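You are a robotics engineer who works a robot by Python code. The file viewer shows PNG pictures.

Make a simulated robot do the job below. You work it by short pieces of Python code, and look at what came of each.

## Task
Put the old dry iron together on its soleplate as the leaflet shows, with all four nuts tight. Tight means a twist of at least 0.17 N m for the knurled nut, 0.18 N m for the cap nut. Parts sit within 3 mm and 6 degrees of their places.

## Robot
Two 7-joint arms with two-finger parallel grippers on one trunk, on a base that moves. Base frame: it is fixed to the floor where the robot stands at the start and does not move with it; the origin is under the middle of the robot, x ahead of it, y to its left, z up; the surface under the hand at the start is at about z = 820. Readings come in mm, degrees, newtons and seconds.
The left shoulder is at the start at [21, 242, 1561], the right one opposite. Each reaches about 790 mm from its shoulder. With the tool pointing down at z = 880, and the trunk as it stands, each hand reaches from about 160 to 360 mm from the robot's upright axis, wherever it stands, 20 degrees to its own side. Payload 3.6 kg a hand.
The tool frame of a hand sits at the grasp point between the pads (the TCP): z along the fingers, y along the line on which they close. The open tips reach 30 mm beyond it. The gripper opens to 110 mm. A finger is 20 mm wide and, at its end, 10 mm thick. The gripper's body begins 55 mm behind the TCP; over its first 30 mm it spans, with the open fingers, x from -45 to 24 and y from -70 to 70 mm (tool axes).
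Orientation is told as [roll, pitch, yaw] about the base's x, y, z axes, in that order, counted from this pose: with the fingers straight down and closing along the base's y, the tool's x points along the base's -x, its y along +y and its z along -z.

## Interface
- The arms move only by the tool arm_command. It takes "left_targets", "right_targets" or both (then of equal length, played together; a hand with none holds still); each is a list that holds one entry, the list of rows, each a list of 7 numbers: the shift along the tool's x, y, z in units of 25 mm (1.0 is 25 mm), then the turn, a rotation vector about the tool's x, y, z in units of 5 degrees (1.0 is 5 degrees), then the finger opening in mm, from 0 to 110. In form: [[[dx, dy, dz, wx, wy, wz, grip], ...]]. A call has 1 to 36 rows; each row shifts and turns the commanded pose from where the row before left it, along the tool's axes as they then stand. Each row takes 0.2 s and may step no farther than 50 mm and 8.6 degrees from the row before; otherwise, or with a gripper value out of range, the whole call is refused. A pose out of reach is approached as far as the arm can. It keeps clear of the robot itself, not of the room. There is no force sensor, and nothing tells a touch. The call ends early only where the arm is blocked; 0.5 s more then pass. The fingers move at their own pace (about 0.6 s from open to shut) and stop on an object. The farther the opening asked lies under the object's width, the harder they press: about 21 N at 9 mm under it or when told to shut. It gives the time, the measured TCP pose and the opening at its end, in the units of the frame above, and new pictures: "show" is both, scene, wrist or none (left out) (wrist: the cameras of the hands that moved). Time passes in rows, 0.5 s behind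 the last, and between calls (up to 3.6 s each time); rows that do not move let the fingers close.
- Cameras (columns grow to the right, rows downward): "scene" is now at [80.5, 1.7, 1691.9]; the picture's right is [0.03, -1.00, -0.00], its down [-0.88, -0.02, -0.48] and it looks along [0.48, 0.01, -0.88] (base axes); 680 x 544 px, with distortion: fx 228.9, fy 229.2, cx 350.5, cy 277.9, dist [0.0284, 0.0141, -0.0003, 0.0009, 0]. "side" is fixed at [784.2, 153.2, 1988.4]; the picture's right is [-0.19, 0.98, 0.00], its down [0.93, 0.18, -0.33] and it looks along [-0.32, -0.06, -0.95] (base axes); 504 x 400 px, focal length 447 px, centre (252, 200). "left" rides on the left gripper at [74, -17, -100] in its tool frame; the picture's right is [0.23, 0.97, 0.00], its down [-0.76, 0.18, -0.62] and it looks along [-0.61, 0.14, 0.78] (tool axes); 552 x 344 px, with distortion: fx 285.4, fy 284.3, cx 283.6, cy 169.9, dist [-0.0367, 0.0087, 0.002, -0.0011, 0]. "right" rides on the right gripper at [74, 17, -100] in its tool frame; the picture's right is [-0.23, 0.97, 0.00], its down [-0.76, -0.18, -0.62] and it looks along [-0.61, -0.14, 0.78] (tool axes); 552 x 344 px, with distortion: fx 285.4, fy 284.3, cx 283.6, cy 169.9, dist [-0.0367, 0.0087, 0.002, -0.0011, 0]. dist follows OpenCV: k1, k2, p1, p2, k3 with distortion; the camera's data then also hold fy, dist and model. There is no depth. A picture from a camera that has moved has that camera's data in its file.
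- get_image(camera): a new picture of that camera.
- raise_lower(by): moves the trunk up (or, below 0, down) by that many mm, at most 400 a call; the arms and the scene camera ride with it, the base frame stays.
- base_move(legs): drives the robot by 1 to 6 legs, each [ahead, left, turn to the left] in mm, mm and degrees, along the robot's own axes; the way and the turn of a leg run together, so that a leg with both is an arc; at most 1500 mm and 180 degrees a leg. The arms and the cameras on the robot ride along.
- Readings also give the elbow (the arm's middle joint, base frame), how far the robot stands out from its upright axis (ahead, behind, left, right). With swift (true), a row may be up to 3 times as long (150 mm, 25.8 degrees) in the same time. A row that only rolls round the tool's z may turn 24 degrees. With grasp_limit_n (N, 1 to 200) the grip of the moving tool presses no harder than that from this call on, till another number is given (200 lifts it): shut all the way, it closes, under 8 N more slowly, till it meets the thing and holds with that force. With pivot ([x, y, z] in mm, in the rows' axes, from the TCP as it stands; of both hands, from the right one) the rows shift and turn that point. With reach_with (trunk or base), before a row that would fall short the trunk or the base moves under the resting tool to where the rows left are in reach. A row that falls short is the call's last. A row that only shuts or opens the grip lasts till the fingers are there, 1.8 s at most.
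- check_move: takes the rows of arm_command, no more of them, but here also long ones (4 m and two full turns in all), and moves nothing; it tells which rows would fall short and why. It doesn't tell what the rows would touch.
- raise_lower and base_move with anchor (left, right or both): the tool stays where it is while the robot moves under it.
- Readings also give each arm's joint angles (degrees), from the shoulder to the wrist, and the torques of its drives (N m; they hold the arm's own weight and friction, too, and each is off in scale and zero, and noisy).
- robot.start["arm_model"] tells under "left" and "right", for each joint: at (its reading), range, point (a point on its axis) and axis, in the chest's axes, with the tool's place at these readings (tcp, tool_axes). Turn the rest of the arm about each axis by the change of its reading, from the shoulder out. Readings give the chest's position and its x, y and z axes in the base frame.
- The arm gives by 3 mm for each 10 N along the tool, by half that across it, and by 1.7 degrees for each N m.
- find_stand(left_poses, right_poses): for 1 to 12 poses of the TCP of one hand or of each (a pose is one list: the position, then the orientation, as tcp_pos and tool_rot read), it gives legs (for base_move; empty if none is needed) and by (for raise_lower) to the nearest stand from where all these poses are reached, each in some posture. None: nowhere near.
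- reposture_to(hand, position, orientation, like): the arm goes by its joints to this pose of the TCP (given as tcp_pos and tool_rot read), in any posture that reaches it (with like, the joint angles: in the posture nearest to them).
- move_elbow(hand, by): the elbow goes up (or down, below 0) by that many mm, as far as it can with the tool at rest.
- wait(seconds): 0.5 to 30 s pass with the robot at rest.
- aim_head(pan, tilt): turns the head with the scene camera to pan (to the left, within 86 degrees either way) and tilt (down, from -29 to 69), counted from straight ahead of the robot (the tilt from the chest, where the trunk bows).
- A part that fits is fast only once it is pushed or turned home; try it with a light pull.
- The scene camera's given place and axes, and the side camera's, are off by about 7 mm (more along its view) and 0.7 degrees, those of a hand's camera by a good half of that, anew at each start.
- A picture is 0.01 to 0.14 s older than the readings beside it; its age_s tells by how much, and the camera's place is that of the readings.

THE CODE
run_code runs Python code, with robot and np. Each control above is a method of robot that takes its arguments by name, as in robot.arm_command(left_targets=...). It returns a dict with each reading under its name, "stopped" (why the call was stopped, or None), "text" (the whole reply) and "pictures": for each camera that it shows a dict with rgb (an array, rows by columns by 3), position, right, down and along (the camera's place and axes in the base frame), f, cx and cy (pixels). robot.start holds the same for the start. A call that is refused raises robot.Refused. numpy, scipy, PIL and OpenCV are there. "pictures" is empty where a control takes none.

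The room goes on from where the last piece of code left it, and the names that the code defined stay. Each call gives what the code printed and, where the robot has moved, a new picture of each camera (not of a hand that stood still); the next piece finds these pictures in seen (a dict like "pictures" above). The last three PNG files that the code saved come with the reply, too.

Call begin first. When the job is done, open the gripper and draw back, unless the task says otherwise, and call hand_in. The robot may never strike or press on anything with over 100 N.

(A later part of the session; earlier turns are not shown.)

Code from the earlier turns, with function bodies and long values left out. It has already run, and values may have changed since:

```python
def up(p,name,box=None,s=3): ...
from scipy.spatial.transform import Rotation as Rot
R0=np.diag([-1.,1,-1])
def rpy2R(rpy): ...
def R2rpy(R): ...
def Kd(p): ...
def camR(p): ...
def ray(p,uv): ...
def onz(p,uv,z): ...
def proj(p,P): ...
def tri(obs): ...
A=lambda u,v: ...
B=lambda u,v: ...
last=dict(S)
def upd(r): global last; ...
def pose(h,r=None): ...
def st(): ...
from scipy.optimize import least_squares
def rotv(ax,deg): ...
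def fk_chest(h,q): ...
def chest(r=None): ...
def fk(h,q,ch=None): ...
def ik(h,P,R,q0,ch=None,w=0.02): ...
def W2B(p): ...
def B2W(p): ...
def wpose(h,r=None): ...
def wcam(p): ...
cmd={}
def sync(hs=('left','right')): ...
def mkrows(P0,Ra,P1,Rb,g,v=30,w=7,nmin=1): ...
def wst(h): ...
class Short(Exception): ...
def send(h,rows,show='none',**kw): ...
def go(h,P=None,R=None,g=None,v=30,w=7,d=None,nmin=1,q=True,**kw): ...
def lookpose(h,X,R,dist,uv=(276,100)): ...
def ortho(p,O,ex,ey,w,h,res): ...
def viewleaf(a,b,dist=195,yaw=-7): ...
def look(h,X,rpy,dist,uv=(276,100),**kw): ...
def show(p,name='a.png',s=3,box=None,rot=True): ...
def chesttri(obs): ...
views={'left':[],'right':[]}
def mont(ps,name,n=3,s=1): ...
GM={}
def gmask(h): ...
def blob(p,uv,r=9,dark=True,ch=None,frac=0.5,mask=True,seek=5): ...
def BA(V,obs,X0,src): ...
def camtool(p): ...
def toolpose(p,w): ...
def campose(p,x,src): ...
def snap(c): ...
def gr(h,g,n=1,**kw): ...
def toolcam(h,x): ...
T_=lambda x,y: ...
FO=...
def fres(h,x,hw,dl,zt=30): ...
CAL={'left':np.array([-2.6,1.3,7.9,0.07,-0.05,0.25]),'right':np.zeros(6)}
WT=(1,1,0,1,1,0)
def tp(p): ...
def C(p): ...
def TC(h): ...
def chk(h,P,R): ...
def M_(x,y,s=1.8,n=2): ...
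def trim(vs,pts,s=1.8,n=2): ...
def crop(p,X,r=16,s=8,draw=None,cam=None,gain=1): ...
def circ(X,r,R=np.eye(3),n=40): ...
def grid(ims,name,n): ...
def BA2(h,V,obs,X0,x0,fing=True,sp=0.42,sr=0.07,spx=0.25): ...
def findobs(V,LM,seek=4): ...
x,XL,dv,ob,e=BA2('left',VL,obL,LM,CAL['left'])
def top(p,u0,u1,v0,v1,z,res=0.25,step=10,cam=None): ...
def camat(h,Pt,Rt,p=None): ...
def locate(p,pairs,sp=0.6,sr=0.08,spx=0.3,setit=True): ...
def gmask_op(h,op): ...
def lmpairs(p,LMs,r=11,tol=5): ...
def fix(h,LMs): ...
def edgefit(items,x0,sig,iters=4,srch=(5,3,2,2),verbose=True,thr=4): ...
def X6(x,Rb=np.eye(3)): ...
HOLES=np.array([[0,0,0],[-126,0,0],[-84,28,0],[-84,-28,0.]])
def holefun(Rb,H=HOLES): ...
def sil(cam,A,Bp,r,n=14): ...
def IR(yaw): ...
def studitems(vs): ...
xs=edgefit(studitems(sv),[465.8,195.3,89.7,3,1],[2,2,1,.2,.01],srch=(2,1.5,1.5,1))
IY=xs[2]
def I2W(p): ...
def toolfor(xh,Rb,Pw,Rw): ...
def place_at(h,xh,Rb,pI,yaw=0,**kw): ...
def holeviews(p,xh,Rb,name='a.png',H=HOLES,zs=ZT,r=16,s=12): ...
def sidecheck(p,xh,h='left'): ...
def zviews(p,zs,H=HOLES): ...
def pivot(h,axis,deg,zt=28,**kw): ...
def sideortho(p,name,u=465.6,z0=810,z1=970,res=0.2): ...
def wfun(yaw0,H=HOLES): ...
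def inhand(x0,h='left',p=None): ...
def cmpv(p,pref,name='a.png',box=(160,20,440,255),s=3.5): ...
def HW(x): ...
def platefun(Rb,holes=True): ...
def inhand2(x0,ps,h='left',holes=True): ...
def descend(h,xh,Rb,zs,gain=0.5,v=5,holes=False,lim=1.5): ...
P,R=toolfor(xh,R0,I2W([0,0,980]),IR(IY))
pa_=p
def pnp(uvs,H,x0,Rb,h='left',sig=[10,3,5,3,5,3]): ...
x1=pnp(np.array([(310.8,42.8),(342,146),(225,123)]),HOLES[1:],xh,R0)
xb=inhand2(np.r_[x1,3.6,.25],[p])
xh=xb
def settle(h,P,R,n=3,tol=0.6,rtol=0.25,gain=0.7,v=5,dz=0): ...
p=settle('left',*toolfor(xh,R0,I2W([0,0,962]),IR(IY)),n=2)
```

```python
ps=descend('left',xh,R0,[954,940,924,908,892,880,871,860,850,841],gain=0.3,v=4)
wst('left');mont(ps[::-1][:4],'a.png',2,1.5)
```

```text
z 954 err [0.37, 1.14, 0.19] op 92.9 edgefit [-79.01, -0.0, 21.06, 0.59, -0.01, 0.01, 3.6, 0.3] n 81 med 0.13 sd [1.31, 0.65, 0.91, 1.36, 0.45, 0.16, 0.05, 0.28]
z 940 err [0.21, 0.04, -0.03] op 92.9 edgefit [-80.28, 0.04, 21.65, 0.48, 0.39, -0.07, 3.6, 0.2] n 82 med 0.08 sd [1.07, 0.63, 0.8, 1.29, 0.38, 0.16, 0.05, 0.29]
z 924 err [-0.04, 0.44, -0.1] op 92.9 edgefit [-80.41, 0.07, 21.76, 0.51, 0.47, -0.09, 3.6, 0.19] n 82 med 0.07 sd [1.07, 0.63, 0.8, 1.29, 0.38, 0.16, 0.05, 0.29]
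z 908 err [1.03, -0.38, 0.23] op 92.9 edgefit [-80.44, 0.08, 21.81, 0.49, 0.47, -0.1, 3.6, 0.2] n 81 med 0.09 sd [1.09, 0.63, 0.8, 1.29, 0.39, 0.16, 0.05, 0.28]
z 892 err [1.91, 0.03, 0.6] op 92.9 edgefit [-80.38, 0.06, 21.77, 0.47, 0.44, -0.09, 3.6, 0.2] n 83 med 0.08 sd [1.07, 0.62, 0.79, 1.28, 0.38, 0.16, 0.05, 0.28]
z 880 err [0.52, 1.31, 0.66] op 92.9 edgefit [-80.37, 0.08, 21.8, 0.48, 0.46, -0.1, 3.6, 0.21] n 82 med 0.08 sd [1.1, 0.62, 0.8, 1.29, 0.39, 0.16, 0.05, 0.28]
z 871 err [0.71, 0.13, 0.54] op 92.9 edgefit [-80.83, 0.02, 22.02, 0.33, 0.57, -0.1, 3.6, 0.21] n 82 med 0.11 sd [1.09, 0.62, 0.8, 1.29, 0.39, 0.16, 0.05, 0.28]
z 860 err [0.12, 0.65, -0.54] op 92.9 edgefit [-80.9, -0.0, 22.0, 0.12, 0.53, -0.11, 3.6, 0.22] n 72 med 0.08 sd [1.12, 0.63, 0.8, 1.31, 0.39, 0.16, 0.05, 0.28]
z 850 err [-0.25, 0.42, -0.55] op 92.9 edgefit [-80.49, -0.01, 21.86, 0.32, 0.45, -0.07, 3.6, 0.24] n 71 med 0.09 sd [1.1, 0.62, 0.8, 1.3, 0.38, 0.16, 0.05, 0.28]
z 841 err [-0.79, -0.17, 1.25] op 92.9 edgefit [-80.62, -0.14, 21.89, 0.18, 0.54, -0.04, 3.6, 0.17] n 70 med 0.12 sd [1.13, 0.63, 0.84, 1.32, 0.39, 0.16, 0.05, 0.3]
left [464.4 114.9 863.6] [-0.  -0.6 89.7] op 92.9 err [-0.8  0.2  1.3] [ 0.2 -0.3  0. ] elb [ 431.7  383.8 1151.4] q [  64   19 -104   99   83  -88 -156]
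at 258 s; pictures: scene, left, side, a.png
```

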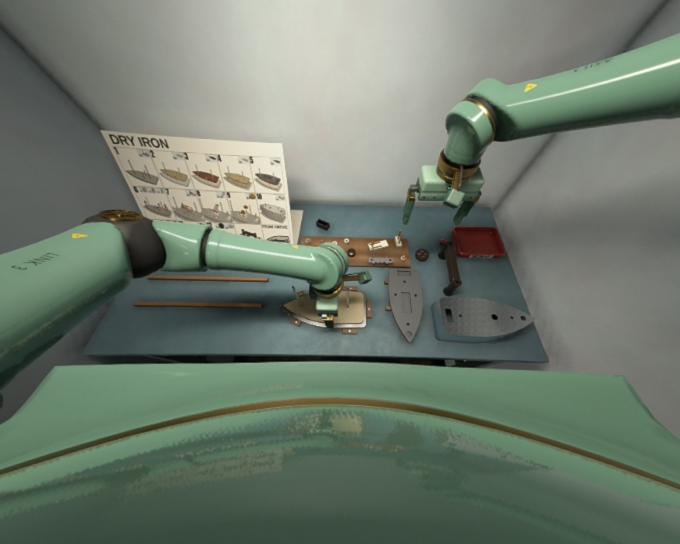

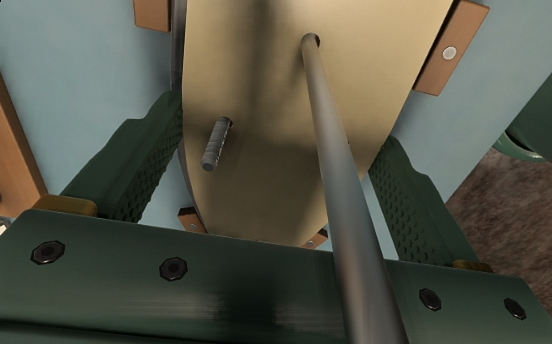

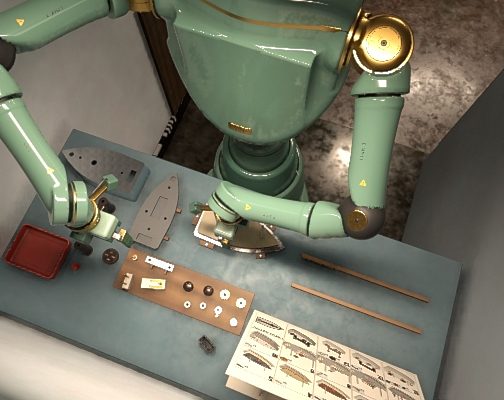

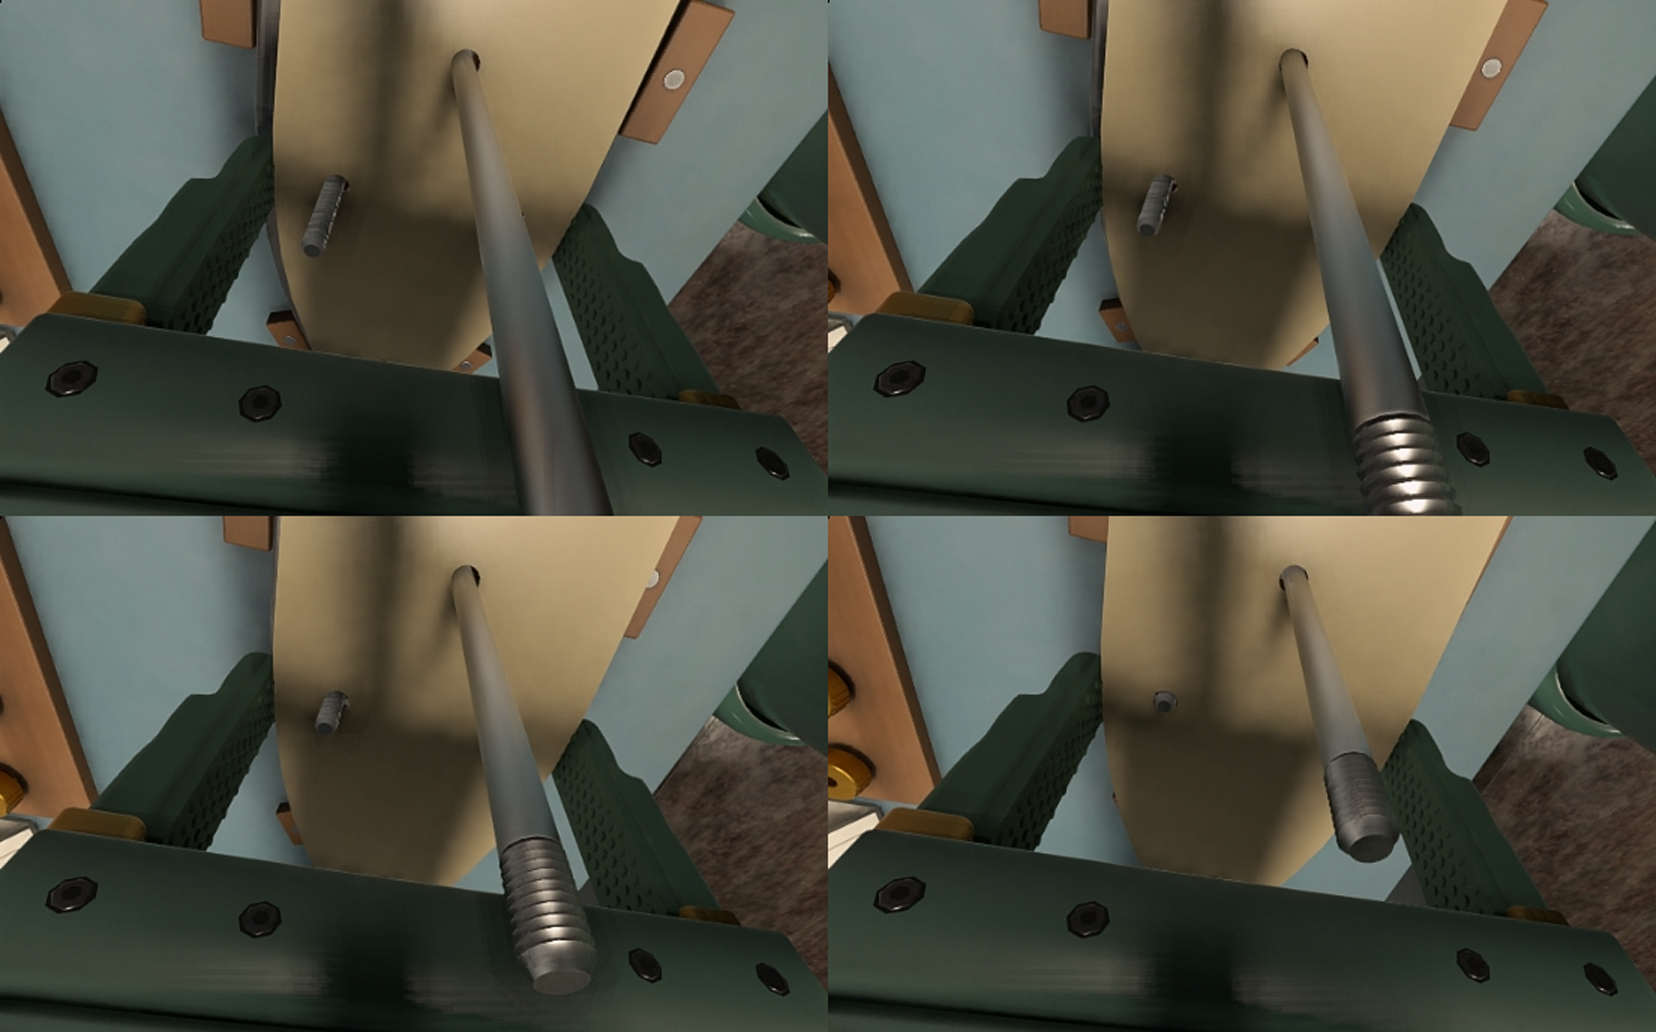

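```python
gr('left',103,n=2)
go('left',d=[0,0,142],v=18)
go('left',[490,180,1005],[0,0,-180],g=110)
pa=look('left',[465,140,840],[0,-20,-180],270);sideortho(pa,'a.png',z0=780)
xs2=edgefit(studitems([pa]),np.r_[xs[:4],1],[1,1,.5,.01,.0001],srch=(2,1.5,1.5,1))
go('left',[560,200,1030],[0,0,-150]);go('left',[600,250,1040],[0,0,-90])
upd(robot.move_elbow(hand='left',by=60));wst('left')
upd(robot.base_move(legs=[[0,105,0]]));sync();wst('left');wst('right');st()
```

```text
opening 102.8
left [ 463.8  114.3 1003.8] [ 0.4 -0.5 89.6] op 102.8 err [-1.4 -0.4 -0.5] [ 0.1  0.1 -0.1] elb [ 465.   398.5 1241.9] q [  82   22 -100  115  105 -100 -144]
left [ 488.5  179.  1003.7] [  -0.2    0.1 -179.7] op 110.0 err [-1.5 -1.  -1.3] [ 0.2 -0.1  0.3] elb [ 450.5  453.4 1275.5] q [  88   32 -106  118  103  -90  -65]
left [550.2 140.  963.6] [  -0.4  -20.1 -179.9] op 110.0 err [ 0.  -1.8  0.2] [ 0.4  0.1 -0. ] elb [ 470.8  373.7 1234.1] q [  81   17 -103   78  129  -98  -90]
edgefit [466.63, 194.69, 89.7, 2.82, 1.0] n 163 med 0.1 sd [0.2, 0.05, 0.11, 0.02, 0.0]
left [ 558.7  199.7 1029.3] [  -0.1    0.3 -149.9] op 110.0 err [-1.3 -0.3 -0.7] [ 0.2 -0.2  0.1] elb [ 450.5  454.9 1302.6] q [  94   33 -107  106  112  -88  -50]
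left [ 597.9  248.  1040.5] [  0.1   0.3 -89.4] op 110.0 err [-2.1 -2.   0.5] [ 0.3 -0.1  0.6] elb [ 438.9  469.8 1327.7] q [ 100   36 -113   99  116  -83   -4]
left [ 599.1  247.8 1040.9] [  0.2   0.5 -89.5] op 110.0 err [-0.9 -2.2  0.9] [ 0.5 -0.2  0.5] elb [ 444.3  438.6 1384.1] q [ 113   29 -132   98  122  -66  -12]
left [ 597.8  355.6 1040.6] [  0.2   0.5 -89.5] op 110.0 err [0. 0. 0.] [0. 0. 0.] elb [ 446.9  550.3 1387. ] q [ 113   29 -132   98  122  -66  -12]
right [ 619.7  -19.2 1039.2] [ 0.   0.  -0.1] op 110.0 err [0. 0. 0.] [0. 0. 0.] elb [ 444.4 -210.1 1356.3] q [ 106   32 -124   92 -100   75 -146]
left [646.5, 256.6, 1040.6] [0.2, 0.5, -98.6] 110.0 [112.6, 28.6, -132.3, 98.3, 122.4, -66.2, -12.4] elb [528.3, 472.7, 1387.0]
right [608.9, -117.0, 1039.2] [0.0, 0.0, -9.2] 110.0 [106.2, 32.4, -123.6, 92.5, -100.1, 74.7, -146.5] elb [405.6, -277.7, 1356.3]
t 271.1 base [157.3, 154.2, -9.2] chest [178.7, 150.8, 1310.1] [0.9854, -0.1593, -0.0598] [-424.0, 339.0] [547.0, 307.0, 447.0, 468.0]
at 271 s; pictures: scene, right, left, side, a.png
```

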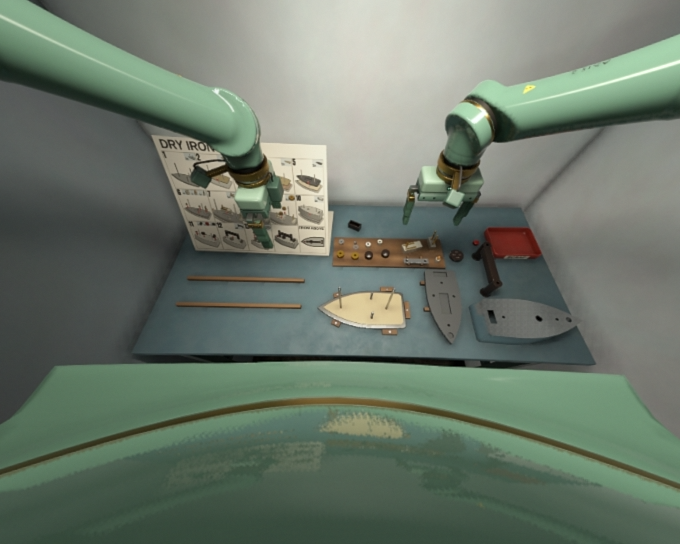

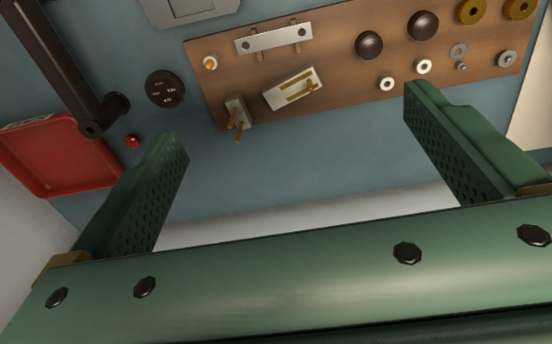

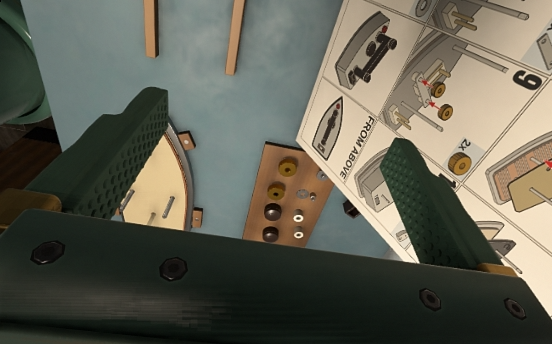

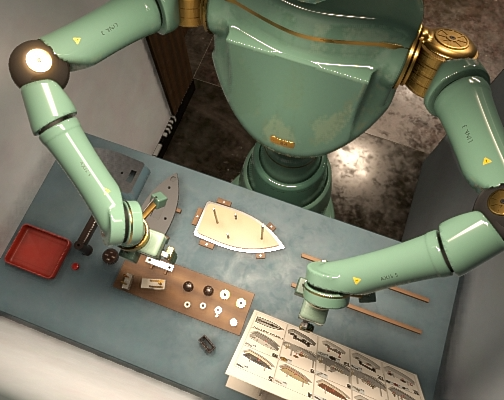

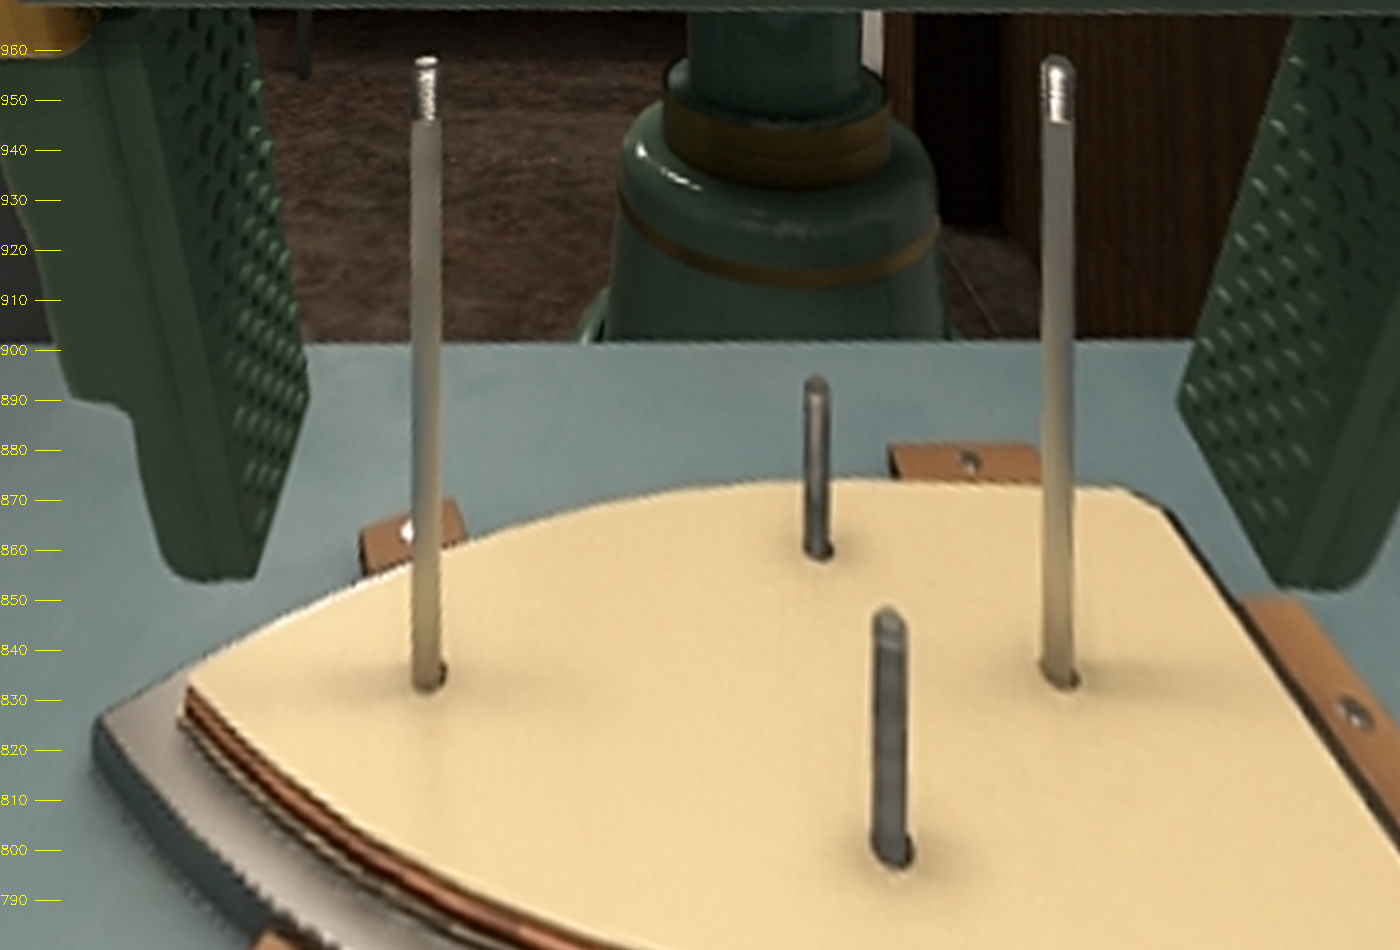

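```python
views['right']=[]
go('right',[520,-50,1010],[0,0,0])
Lr=[([490,-60,840],[0,0,0],250),([490,-60,840],[0,0,-45],230),([490,-60,840],[0,0,-90],230),([490,-60,840],[0,0,-135],230),([490,-60,840],[0,0,-180],240),([490,-60,840],[0,-20,-180],240),([490,-60,840],[15,0,-180],240),([490,-60,840],[-12,0,-180],260),([480,-40,840],[0,0,-225],240),([480,-20,840],[0,0,-270],270),([480,-30,840],[0,-20,-270],270),([490,-70,840],[0,0,-200],180)]
for X_,rpy,d in Lr:
    R=rpy2R(rpy);t=chk('right',lookpose('right',X_,R,d),R)['text']
    if t!='every row is in reach':print(rpy,t);continue
    look('right',X_,rpy,d)
    if B2W(last['right_elbow'])[1]<-365:print('elbow');break
mont(views['right'],'a.png',3,1.2)
```

```text
right [ 518.8  -46.7 1011.8] [ 0.  -0.2 -0.1] op 110.0 err [-1.2  3.3  1.8] [-0.  -0.2 -0.1] elb [ 402.8 -273.7 1343.8] q [ 108   46 -128  118 -114   72 -130]
right [464.5 -44.6 969.4] [-0.1 -0.1 -0.1] op 110.0 err [0.4 2.4 2.2] [-0.1 -0.1 -0.1] elb [ 397.8 -284.1 1308.9] q [  99   49 -128  126 -128   71 -119]
right [484.9 -38.1 950.6] [ -0.4   0.  -44.8] op 110.0 err [0.1 1.7 1.6] [-0.3  0.3  0.2] elb [ 400.9 -277.2 1275.8] q [  89   48 -119  119 -131   76  -80]
right [501.8 -40.8 949.8] [  0.   -0.2 -90.1] op 110.0 err [1.1 1.3 0.8] [-0.2  0.  -0.1] elb [ 392.3 -283.3 1254.5] q [  82   49 -110  116 -133   82  -42]
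right [511.9 -53.9 950.3] [  -0.1    0.1 -135.2] op 110.0 err [1.7 0.9 1.3] [ 0.1 -0.  -0.2] elb [ 375.  -290.2 1239.6] q [  76   52 -101  114 -136   86   -4]
right [513.2 -69.9 959.7] [   0.1   -0.2 -179.8] op 110.0 err [1.3 1.9 1.6] [-0.1  0.2  0.2] elb [ 358.3 -303.6 1230.5] q [  72   55  -94  114 -137   91   36]
right [552.7 -69.6 944.6] [   0.   -20.1 -179.9] op 110.0 err [1.7 2.3 1.1] [-0.   0.1  0.1] elb [ 411.3 -249.2 1222.4] q [  76   41  -97   86 -120  102   12]
right [512.  -39.3 960.3] [ 14.7   0.2 179.9] op 110.0 err [0.  1.5 3.2] [ 0.3 -0.2 -0.1] elb [ 412.8 -248.2 1238.6] q [  80   41 -104  113 -147  106   43]
right [519.6 -99.8 971.8] [ -12.    -0.3 -179.9] op 110.0 err [-0.3  2.5  1.5] [-0.   0.3  0.1] elb [ 319.3 -334.4 1238.7] q [  70   64  -89  112 -121   78   25]
right [486.  -61.7 959.3] [  0.2  -0.1 134.9] op 110.0 err [-1.2  2.2  1.2] [-0.1  0.2 -0.1] elb [ 346.9 -309.7 1214.8] q [  66   56  -88  120 -143   95   82]
right [464.1 -53.4 987.1] [-0.1  0.1 89.9] op 110.0 err [-0.5  0.6  1.7] [-0.1 -0.1 -0.1] elb [ 335.4 -312.5 1207.2] q [  61   57  -80  127 -148  104  126]
right [ 464.2 -109.7  966.8] [  0.  -19.9  90.3] op 110.0 err [-0.4  1.9  1.8] [-0.1 -0.   0.3] elb [ 256.8 -356.4 1232.6] q [  46   74  -69  120 -118   72  110]
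right [486.8 -71.3 904.5] [  0.1   0.2 160.1] op 110.0 err [0.3 2.3 0.9] [-0.2 -0.2  0.1] elb [ 343.9 -301.  1194. ] q [  60   54  -91  113 -145   87   58]
at 292 s; pictures: scene, right, side, a.png
```

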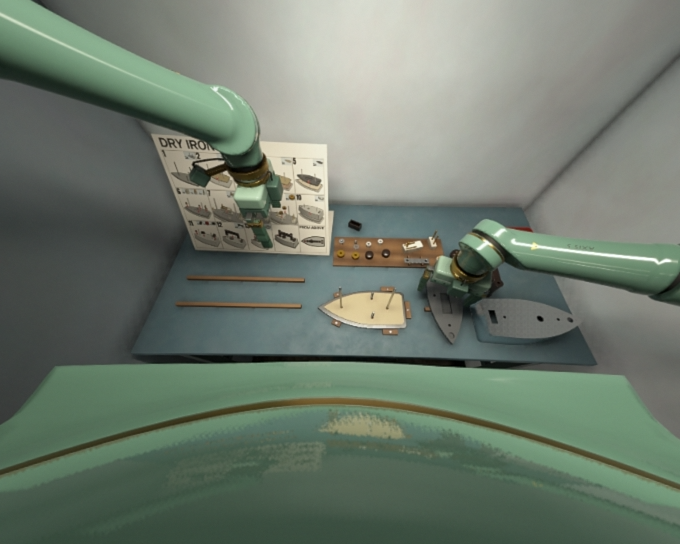

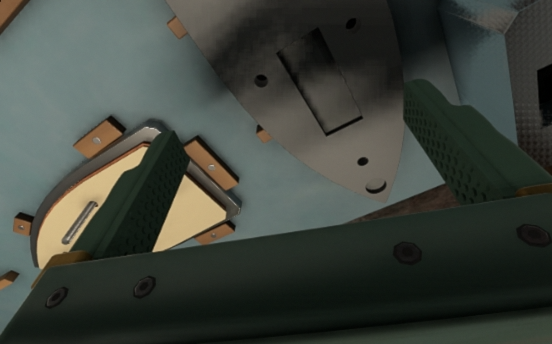

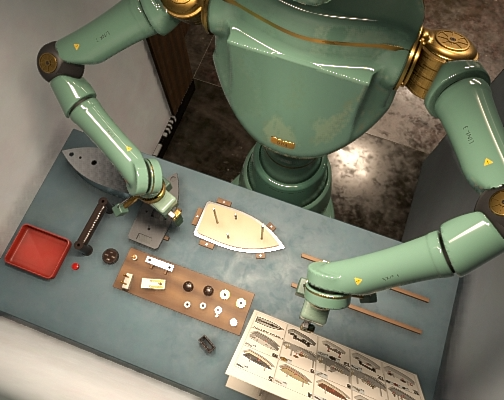

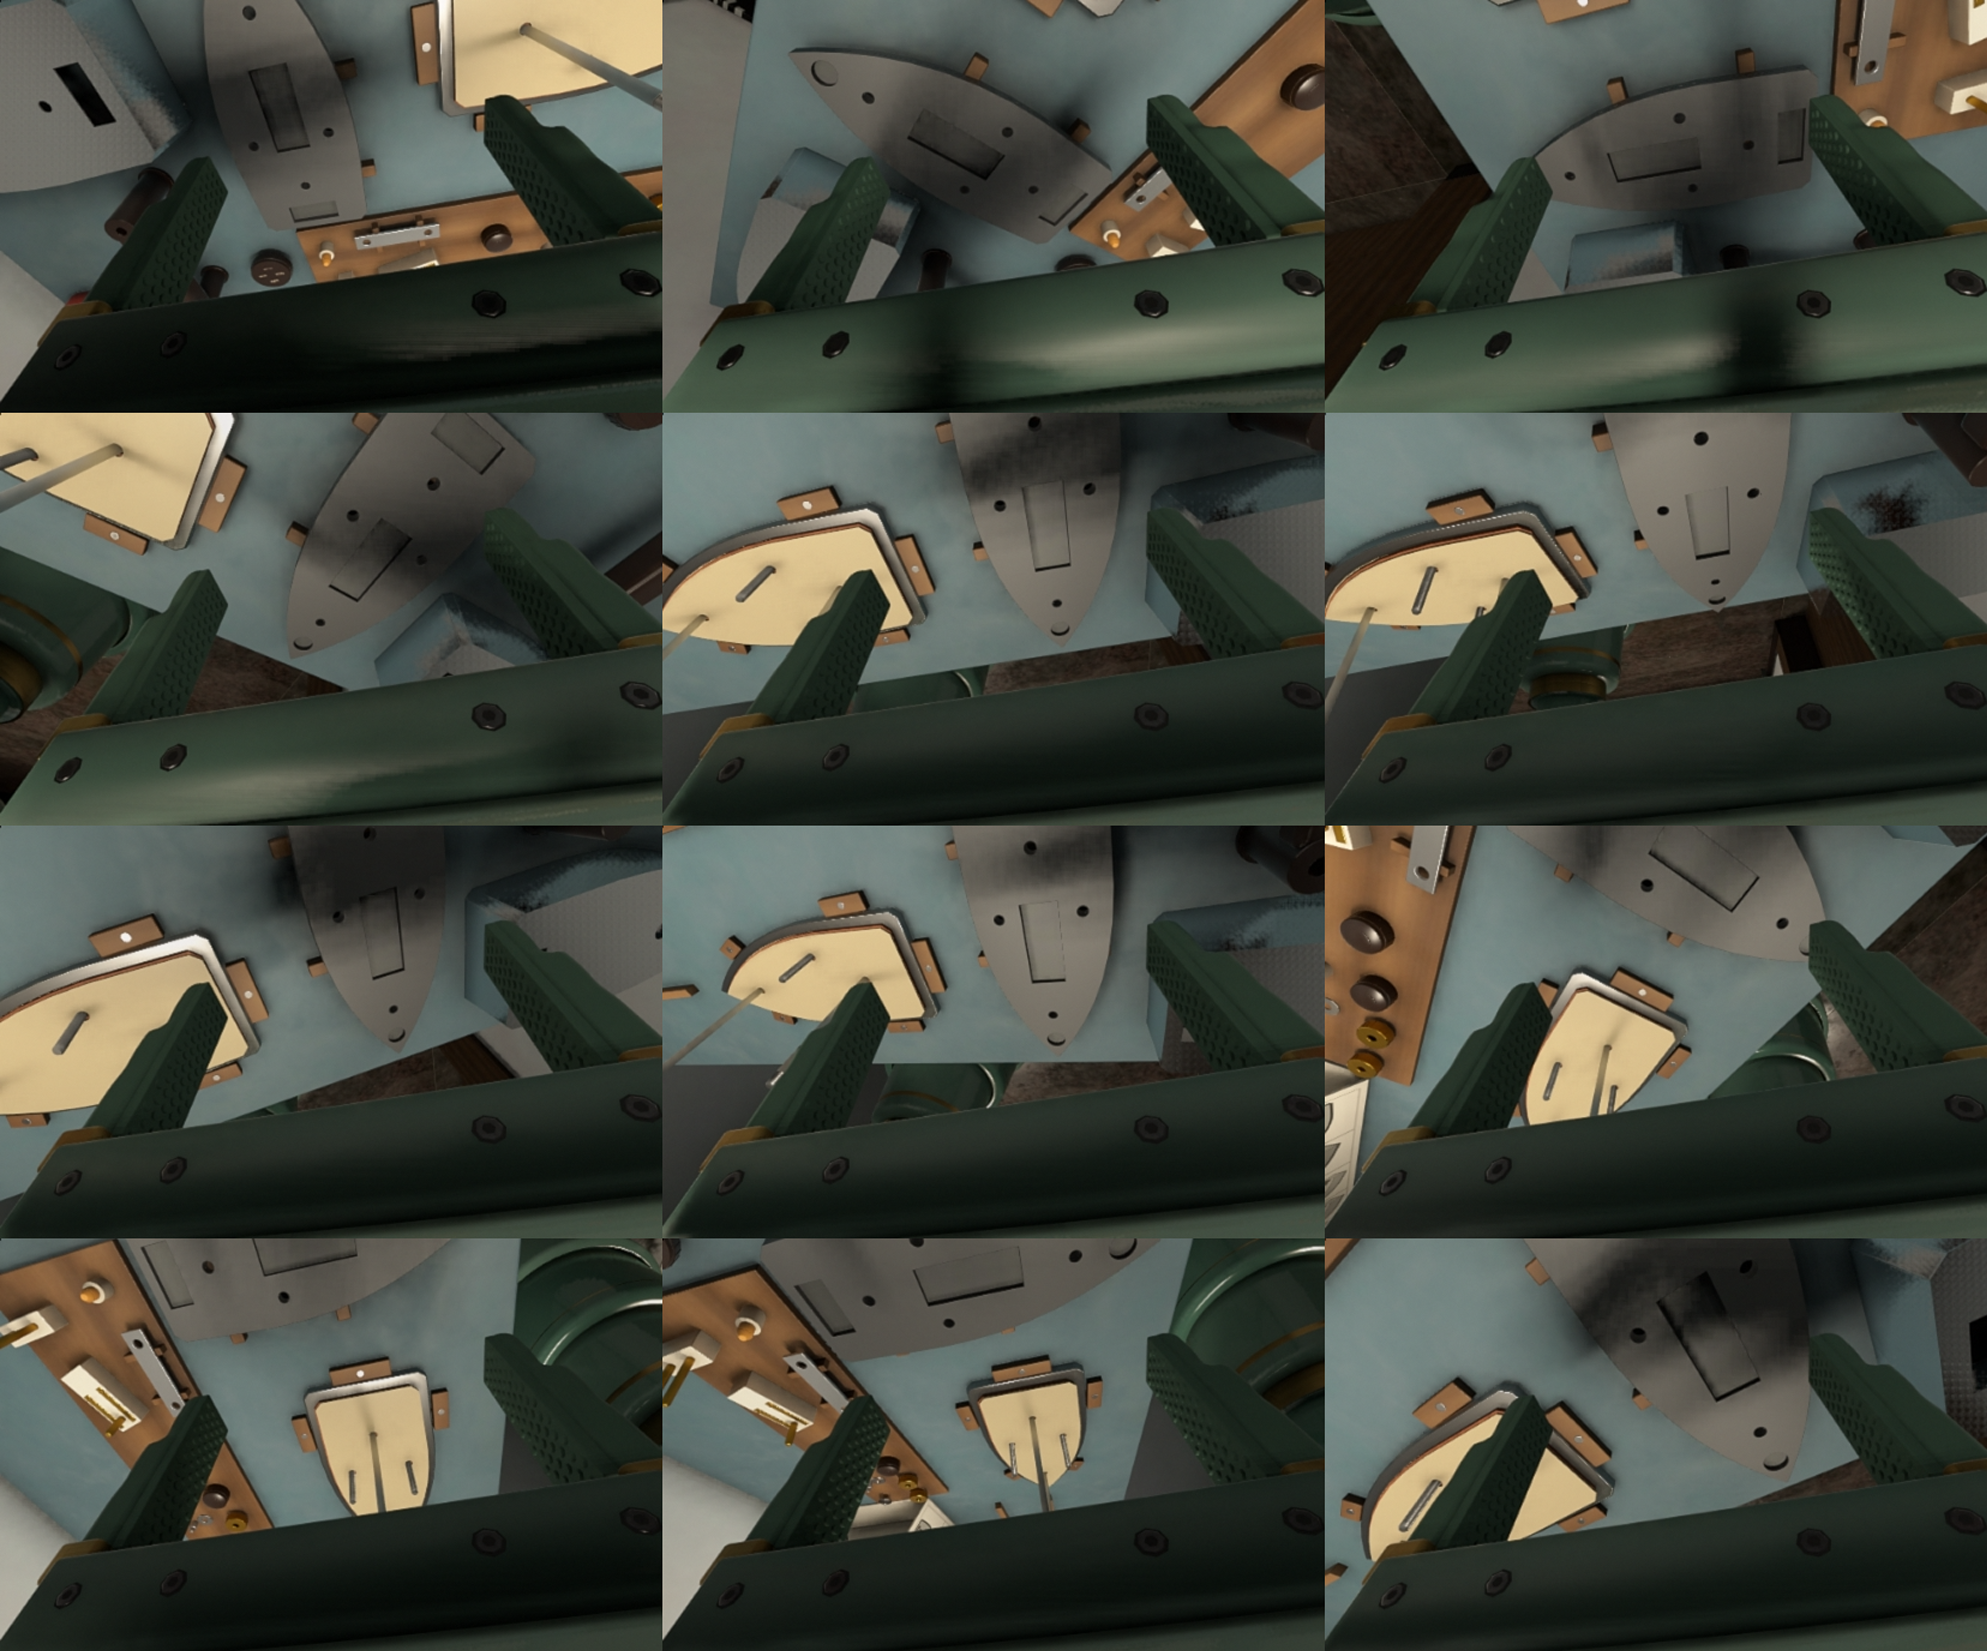

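```python
go('right',[500,-60,990],[0,0,-180])
go('right',[640,-40,970],[0,-15,0])
fing=[]
for g in(110,70,40,15):
    gr('right',g);fing.append(snap('right'))
gr('right',110)
gam=lambda im,g=1.6:(255*(im/255.)**(1/g)).astype(np.uint8)
mont([gam(f['rgb'][60:230,120:440]) for f in fing],'a.png',2,3)
```

```text
right [501.2 -60.1 992.5] [   0.2    0.1 -179.8] op 110.0 err [ 1.2 -0.1  2.5] [-0.2 -0.1  0.2] elb [ 361.1 -304.1 1240.1] q [  74   56  -91  120 -138   97   36]
right [639.  -37.6 970.8] [ -0.  -14.7   0.1] op 110.0 err [-1.   2.4  0.8] [-0.   0.3  0.1] elb [ 437.6 -235.1 1302.7] q [  96   37 -122   96 -124   62 -129]
opening 110.0
opening 70.0
opening 39.9
opening 14.9
opening 109.9
at 302 s; pictures: scene, right, side, a.png
```

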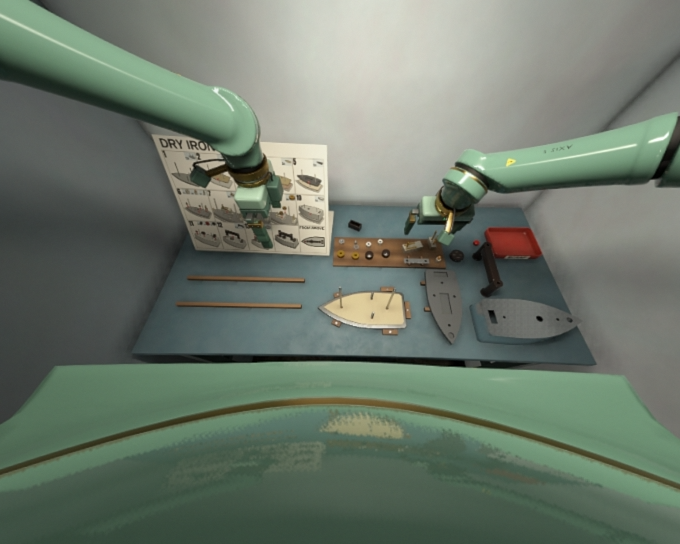

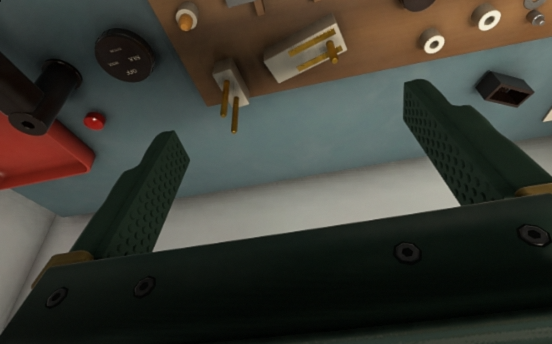

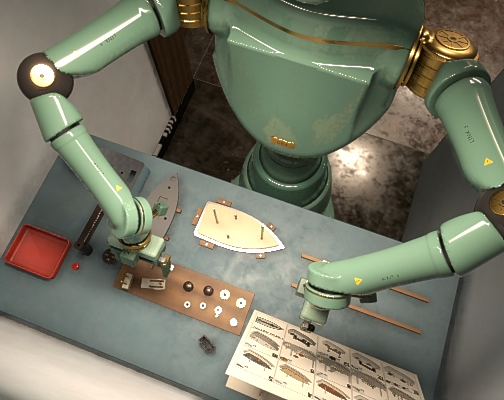

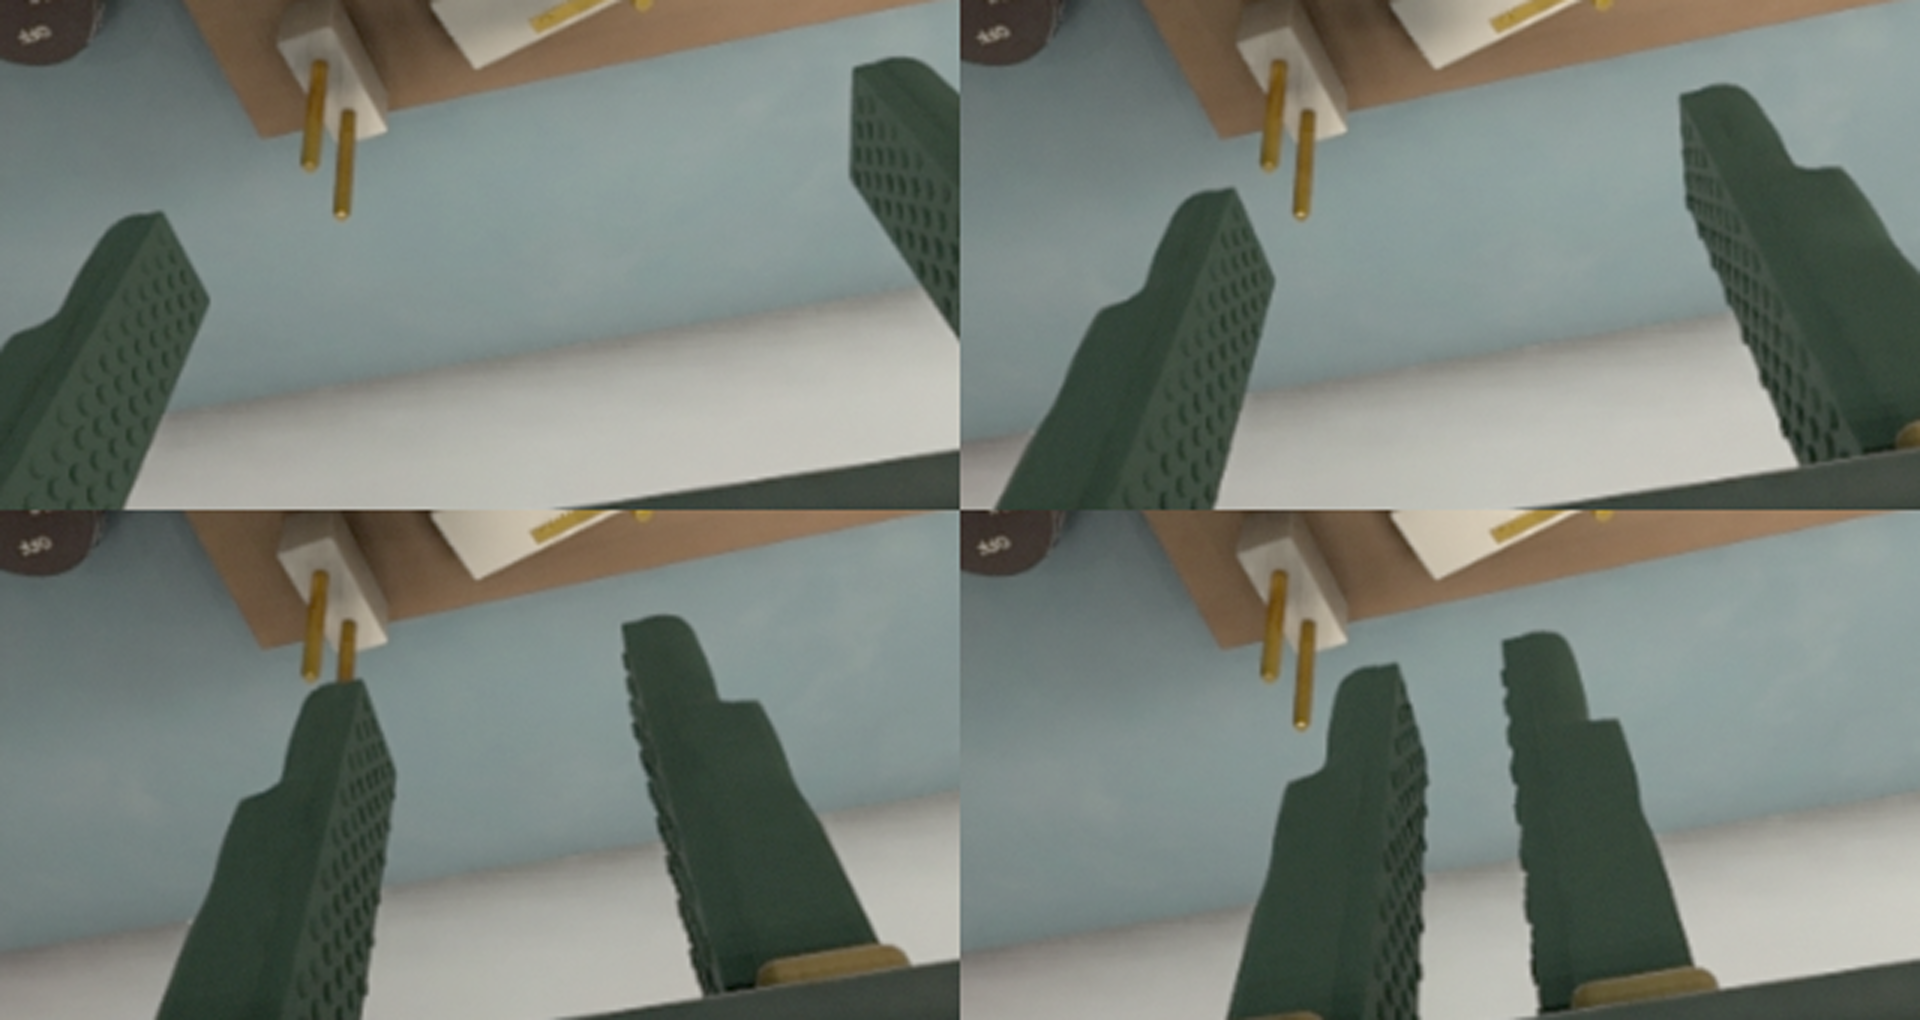

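```python
FO['right']=[(110,-1,1,T_(161,211)),(110,-1,-1,T_(210,300)),(110,1,1,T_(853,68)),(110,1,-1,T_(850,176)),(70,-1,1,T_(273,187)),(70,-1,-1,T_(315,280)),(70,1,1,T_(719,95)),(40,-1,1,T_(360,169)),(40,-1,-1,T_(396,263)),(40,1,1,T_(622,115)),(15,-1,1,T_(436,153)),(15,-1,-1,T_(466,250)),(15,1,1,T_(542,131))]
s=least_squares(lambda a:np.r_[fres('right',a[:6],9.45,a[6]),a[3:6]*2],[0,0,0,0,0,0,.8]);print(s.x.round(2).tolist(),np.sqrt((s.fun**2).mean()))
CAL['right']=s.x[:6]
VR=views['right'];GM['right']=gmask_op('right',110)
PR={'pF':[(248,12),(868,97),(1569,176),(320,622),(1056,603),(1715,581)],'pB':[(306,185),(1033,189),(1748,145),(433,484),(1035,423),(1701,438)],'pS1':[(329,132),(1007,132),(1679,118),(353,515),(1000,505),(1662,510)],'pS2':[(247,146),(964,189),(1692,188),(422,560),(1089,489),(1753,492)]}
LR={}
for k,v in PR.items():
    LR[k],e=trim(VR,v,1.2,3);print(k,LR[k],e)
LR.update({k:XL[k] for k in XL if k[0]=='k'})
obR=findobs(VR,LR);obR=[o if o[1][0]=='k' else (*o,0.5) for o in obR]
x,XR,dvR,ob,e=BA2('right',VR,obR,LR,CAL['right'])
for k in XR:print(k,XR[k].round(2).tolist(),sum(o[1]==k for o in ob),(XR[k]-LR[k]).round(1))
```

```text
[-5.85, -2.82, 6.2, 0.1, -0.04, -0.26, 1.05] 0.21611581015376793
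pF [418.4 -90.5 840.3] [0.4, 1.1, 1.0, 0.8, 1.1, 0.8]
pB [544.9 -94.1 840.6] [1.0, 0.7, 0.8, 1.3, 1.1, 1.0]
pS1 [503.8 -64.7 840.7] [1.1, 1.2, 0.8, 1.5, 0.7, 1.2]
pS2 [ 501.6 -122.3  839.9] [3.8, 0.2, 0.6, 1.4, 1.8, 2.3]
rms 0.23 x [-4.5, -2.81, 6.45, 0.11, -0.56, -0.26, 9.53, 1.14] sd [0.38, 0.28, 0.46, 0.08, 0.11, 0.11] dv rms [0.49, 0.35, 0.18, 0.02, 0.02, 0.02]
pF [418.78, -90.06, 842.68] 11 [0.4 0.4 2.4]
pB [544.43, -93.82, 842.55] 8 [-0.4  0.3  1.9]
pS1 [503.41, -64.59, 842.36] 12 [-0.4  0.1  1.7]
pS2 [501.91, -120.56, 842.55] 8 [0.3 1.7 2.7]
k_r [464.79, 10.25, 828.94] 10 [-0.3  0.8  1.9]
k_nr [402.01, 63.35, 829.08] 5 [0.2 1.5 3. ]
k_fr [528.24, 62.39, 828.93] 6 [-0.2  0.9  2.6]
at 302 s; pictures: none, as the robot has not moved
```

```python
CAL['right']=x
go('right',[560,0,1020],[0,0,-90])
svr=[]
for X_,rpy,d in [([466,130,870],[0,0,-135],270),([466,130,860],[0,-15,-180],270),([466,130,870],[0,0,-225],265),([466,130,870],[0,0,-270],260),([466,130,860],[0,-20,-270],270),([466,130,860],[12,0,-250],275)]:
    R=rpy2R(rpy);P=lookpose('right',X_,R,d);t=chk('right',P,R)['text']
    if t!='every row is in reach' or P[2]<985:
        print(rpy,P,t)
        if t!='every row is in reach':continue
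    svr.append(look('right',X_,rpy,d) if P[2]>=985 else look('right',np.array(X_)+[0,0,995-P[2]],rpy,d))
mont(svr,'a.png',2,1.8)
```

```text
right [ 559.5    1.8 1020.5] [  0.   -0.2 -90.3] op 109.9 err [-0.5  1.8  0.5] [-0.2  0.  -0.3] elb [ 429.4 -241.5 1297.3] q [  92   40 -107  107 -122   88  -47]
right [ 501.5  144.2 1014.6] [  -0.1   -0.4 -135.2] op 109.9 err [ 0.6  1.2 -0.8] [-0.2  0.4 -0.2] elb [ 470.2 -139.3 1249.7] q [  84   19  -98  107 -132   98   15]
right [535.7 116.5 994.4] [ -0.2 -15.4 180. ] op 109.9 err [-0.7  1.9  2.8] [ 0.2  0.4 -0.1] elb [ 467. -142. 1222.] q [  77   20  -92   88 -124  106   35]
right [ 478.3   97.9 1012.2] [  0.    0.2 134.9] op 109.9 err [0.2 1.  1.4] [-0.1 -0.1 -0.1] elb [ 441.9 -187.1 1204.4] q [  72   29  -88  118 -147  112   97]
right [ 452.9  102.2 1008.8] [-0.2  0.2 90.1] op 109.9 err [1.2 2.2 2.5] [-0.2 -0.2  0.1] elb [ 432.  -186.2 1186.5] q [  68   28  -86  122 -152  117  143]
[0, -20, -270] [450.6  48.4 985. ] every row is in reach
right [451.4  51.2 997.6] [  0.1 -19.9  90.2] op 109.9 err [0.8 2.8 2.6] [-0.1  0.1  0.2] elb [ 342.1 -282.7 1162.1] q [  51   49  -70  129 -141   91  135]
right [ 493.   104.9 1010.4] [ 12.3   0.3 110.1] op 109.9 err [0.2 3.4 0.4] [-0.4  0.2  0.1] elb [ 457.4 -160.7 1215.7] q [  75   23  -88  104 -136  116  112]
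at 315 s; pictures: scene, right, side, a.png
```

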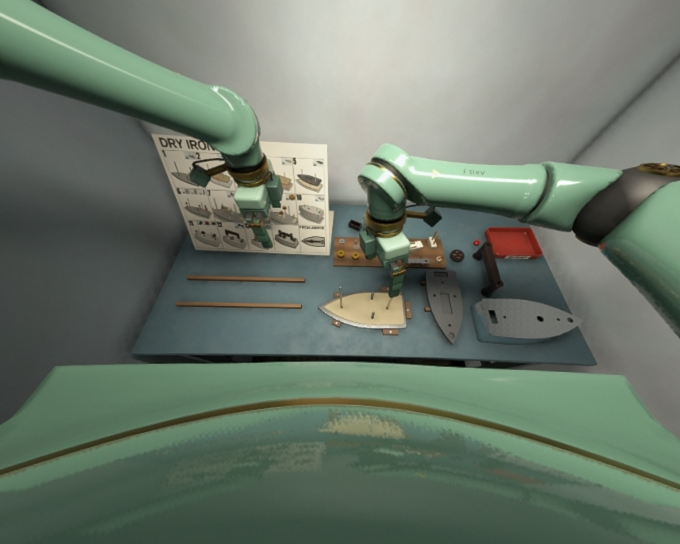

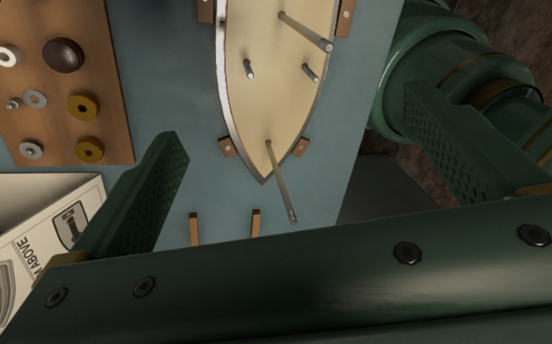

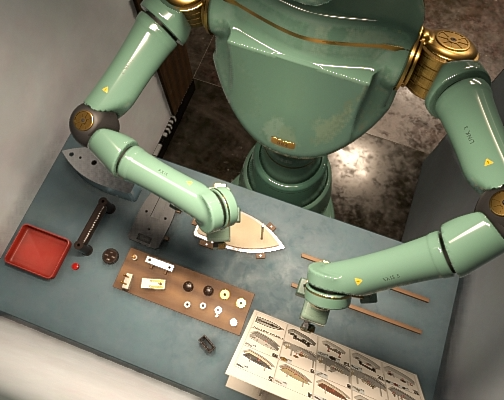

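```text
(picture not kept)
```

```python
VR=views['right'];n0=len(VR)-6
PT2={'F':[(323,188),(1348,357),(416,999),(1525,1014),(538,1616),(1522,1635)],'B':[(625,338),(1667,305),(605,751),(1436,716),(476,1462),(1586,1323)],'sf':[(566,149),(1524,131),(468,730),(1424,765),(433,1394),(1444,1376)],'sn':[(504,234),(1543,219),(570,791),(1545,739),(552,1367),(1562,1382)]}
LR={**XR,'k_ff':XL['k_ff']+[0,.7,1],'k_nf':XL['k_nf']+[0,.7,1]}
obR=findobs(VR,LR);obR=[o if o[1][0]=='k' else (*o,0.5) for o in obR]
for k,v in PT2.items():
    LR[k]=trim(svr,v)[0]
    for q in v:
        i,uv=M_(*q);obR.append((n0+i,k,uv,0.6))
x,XR,dvR,ob,e=BA2('right',VR,obR,LR,CAL['right'])
for k in XR:print(k,XR[k].round(2).tolist(),sum(o[1]==k for o in ob),(XR[k]-XL[k]).round(1) if k in XL else '')
CAL['right']=x
for p,d in zip(VR,dvR):
    P,R=tp(p);p['tp',WT]=(P+d[:3],Rot.from_rotvec(np.radians(d[3:])).as_matrix()@R)
xsr=edgefit(studitems(svr),[465.8,195.8,89.7,2.9,1],[2,2,1,.2,.01],srch=(2,1.5,1.5,1));print(xsr[4])
grid([gam(top(VR[i],360,600,-150,-30,842,0.2)) for i in(1,2,4)],'a.png',3)
```

```text
rms 0.31 x [-4.15, -3.0, 5.8, 0.01, -0.56, -0.29, 9.58, 1.3] sd [0.32, 0.21, 0.3, 0.06, 0.08, 0.08] dv rms [0.52, 0.33, 0.2, 0.02, 0.03, 0.02]
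pF [418.62, -90.22, 842.75] 13 
pB [544.68, -93.9, 842.5] 8 
pS1 [503.49, -64.61, 842.31] 12 
pS2 [502.22, -120.66, 842.52] 9 
k_r [464.69, 10.49, 828.73] 12 [-0.3  1.   1.7]
k_nr [401.85, 63.7, 828.76] 8 [0.  1.9 2.7]
k_fr [528.39, 62.52, 829.12] 9 [-0.   1.   2.8]
k_ff [508.51, 207.31, 829.03] 5 [0.7 0.4 1.3]
k_nf [423.8, 207.55, 829.57] 3 [0.4 0.3 2.2]
F [466.07, 195.7, 957.96] 6 [0.3 0.6 1. ]
B [465.23, 69.91, 958.54] 6 [0.2 0.  1.9]
sf [493.61, 111.54, 875.61] 6 [0.3 0.5 3.3]
sn [437.48, 111.94, 874.55] 6 [-0.4  0.8  1.6]
edgefit [466.27, 195.69, 89.6, 2.83, 1.0] n 1001 med 0.11 sd [0.03, 0.04, 0.02, 0.01, 0.0]
0.9990473690433722
at 315 s; pictures: a.png
```

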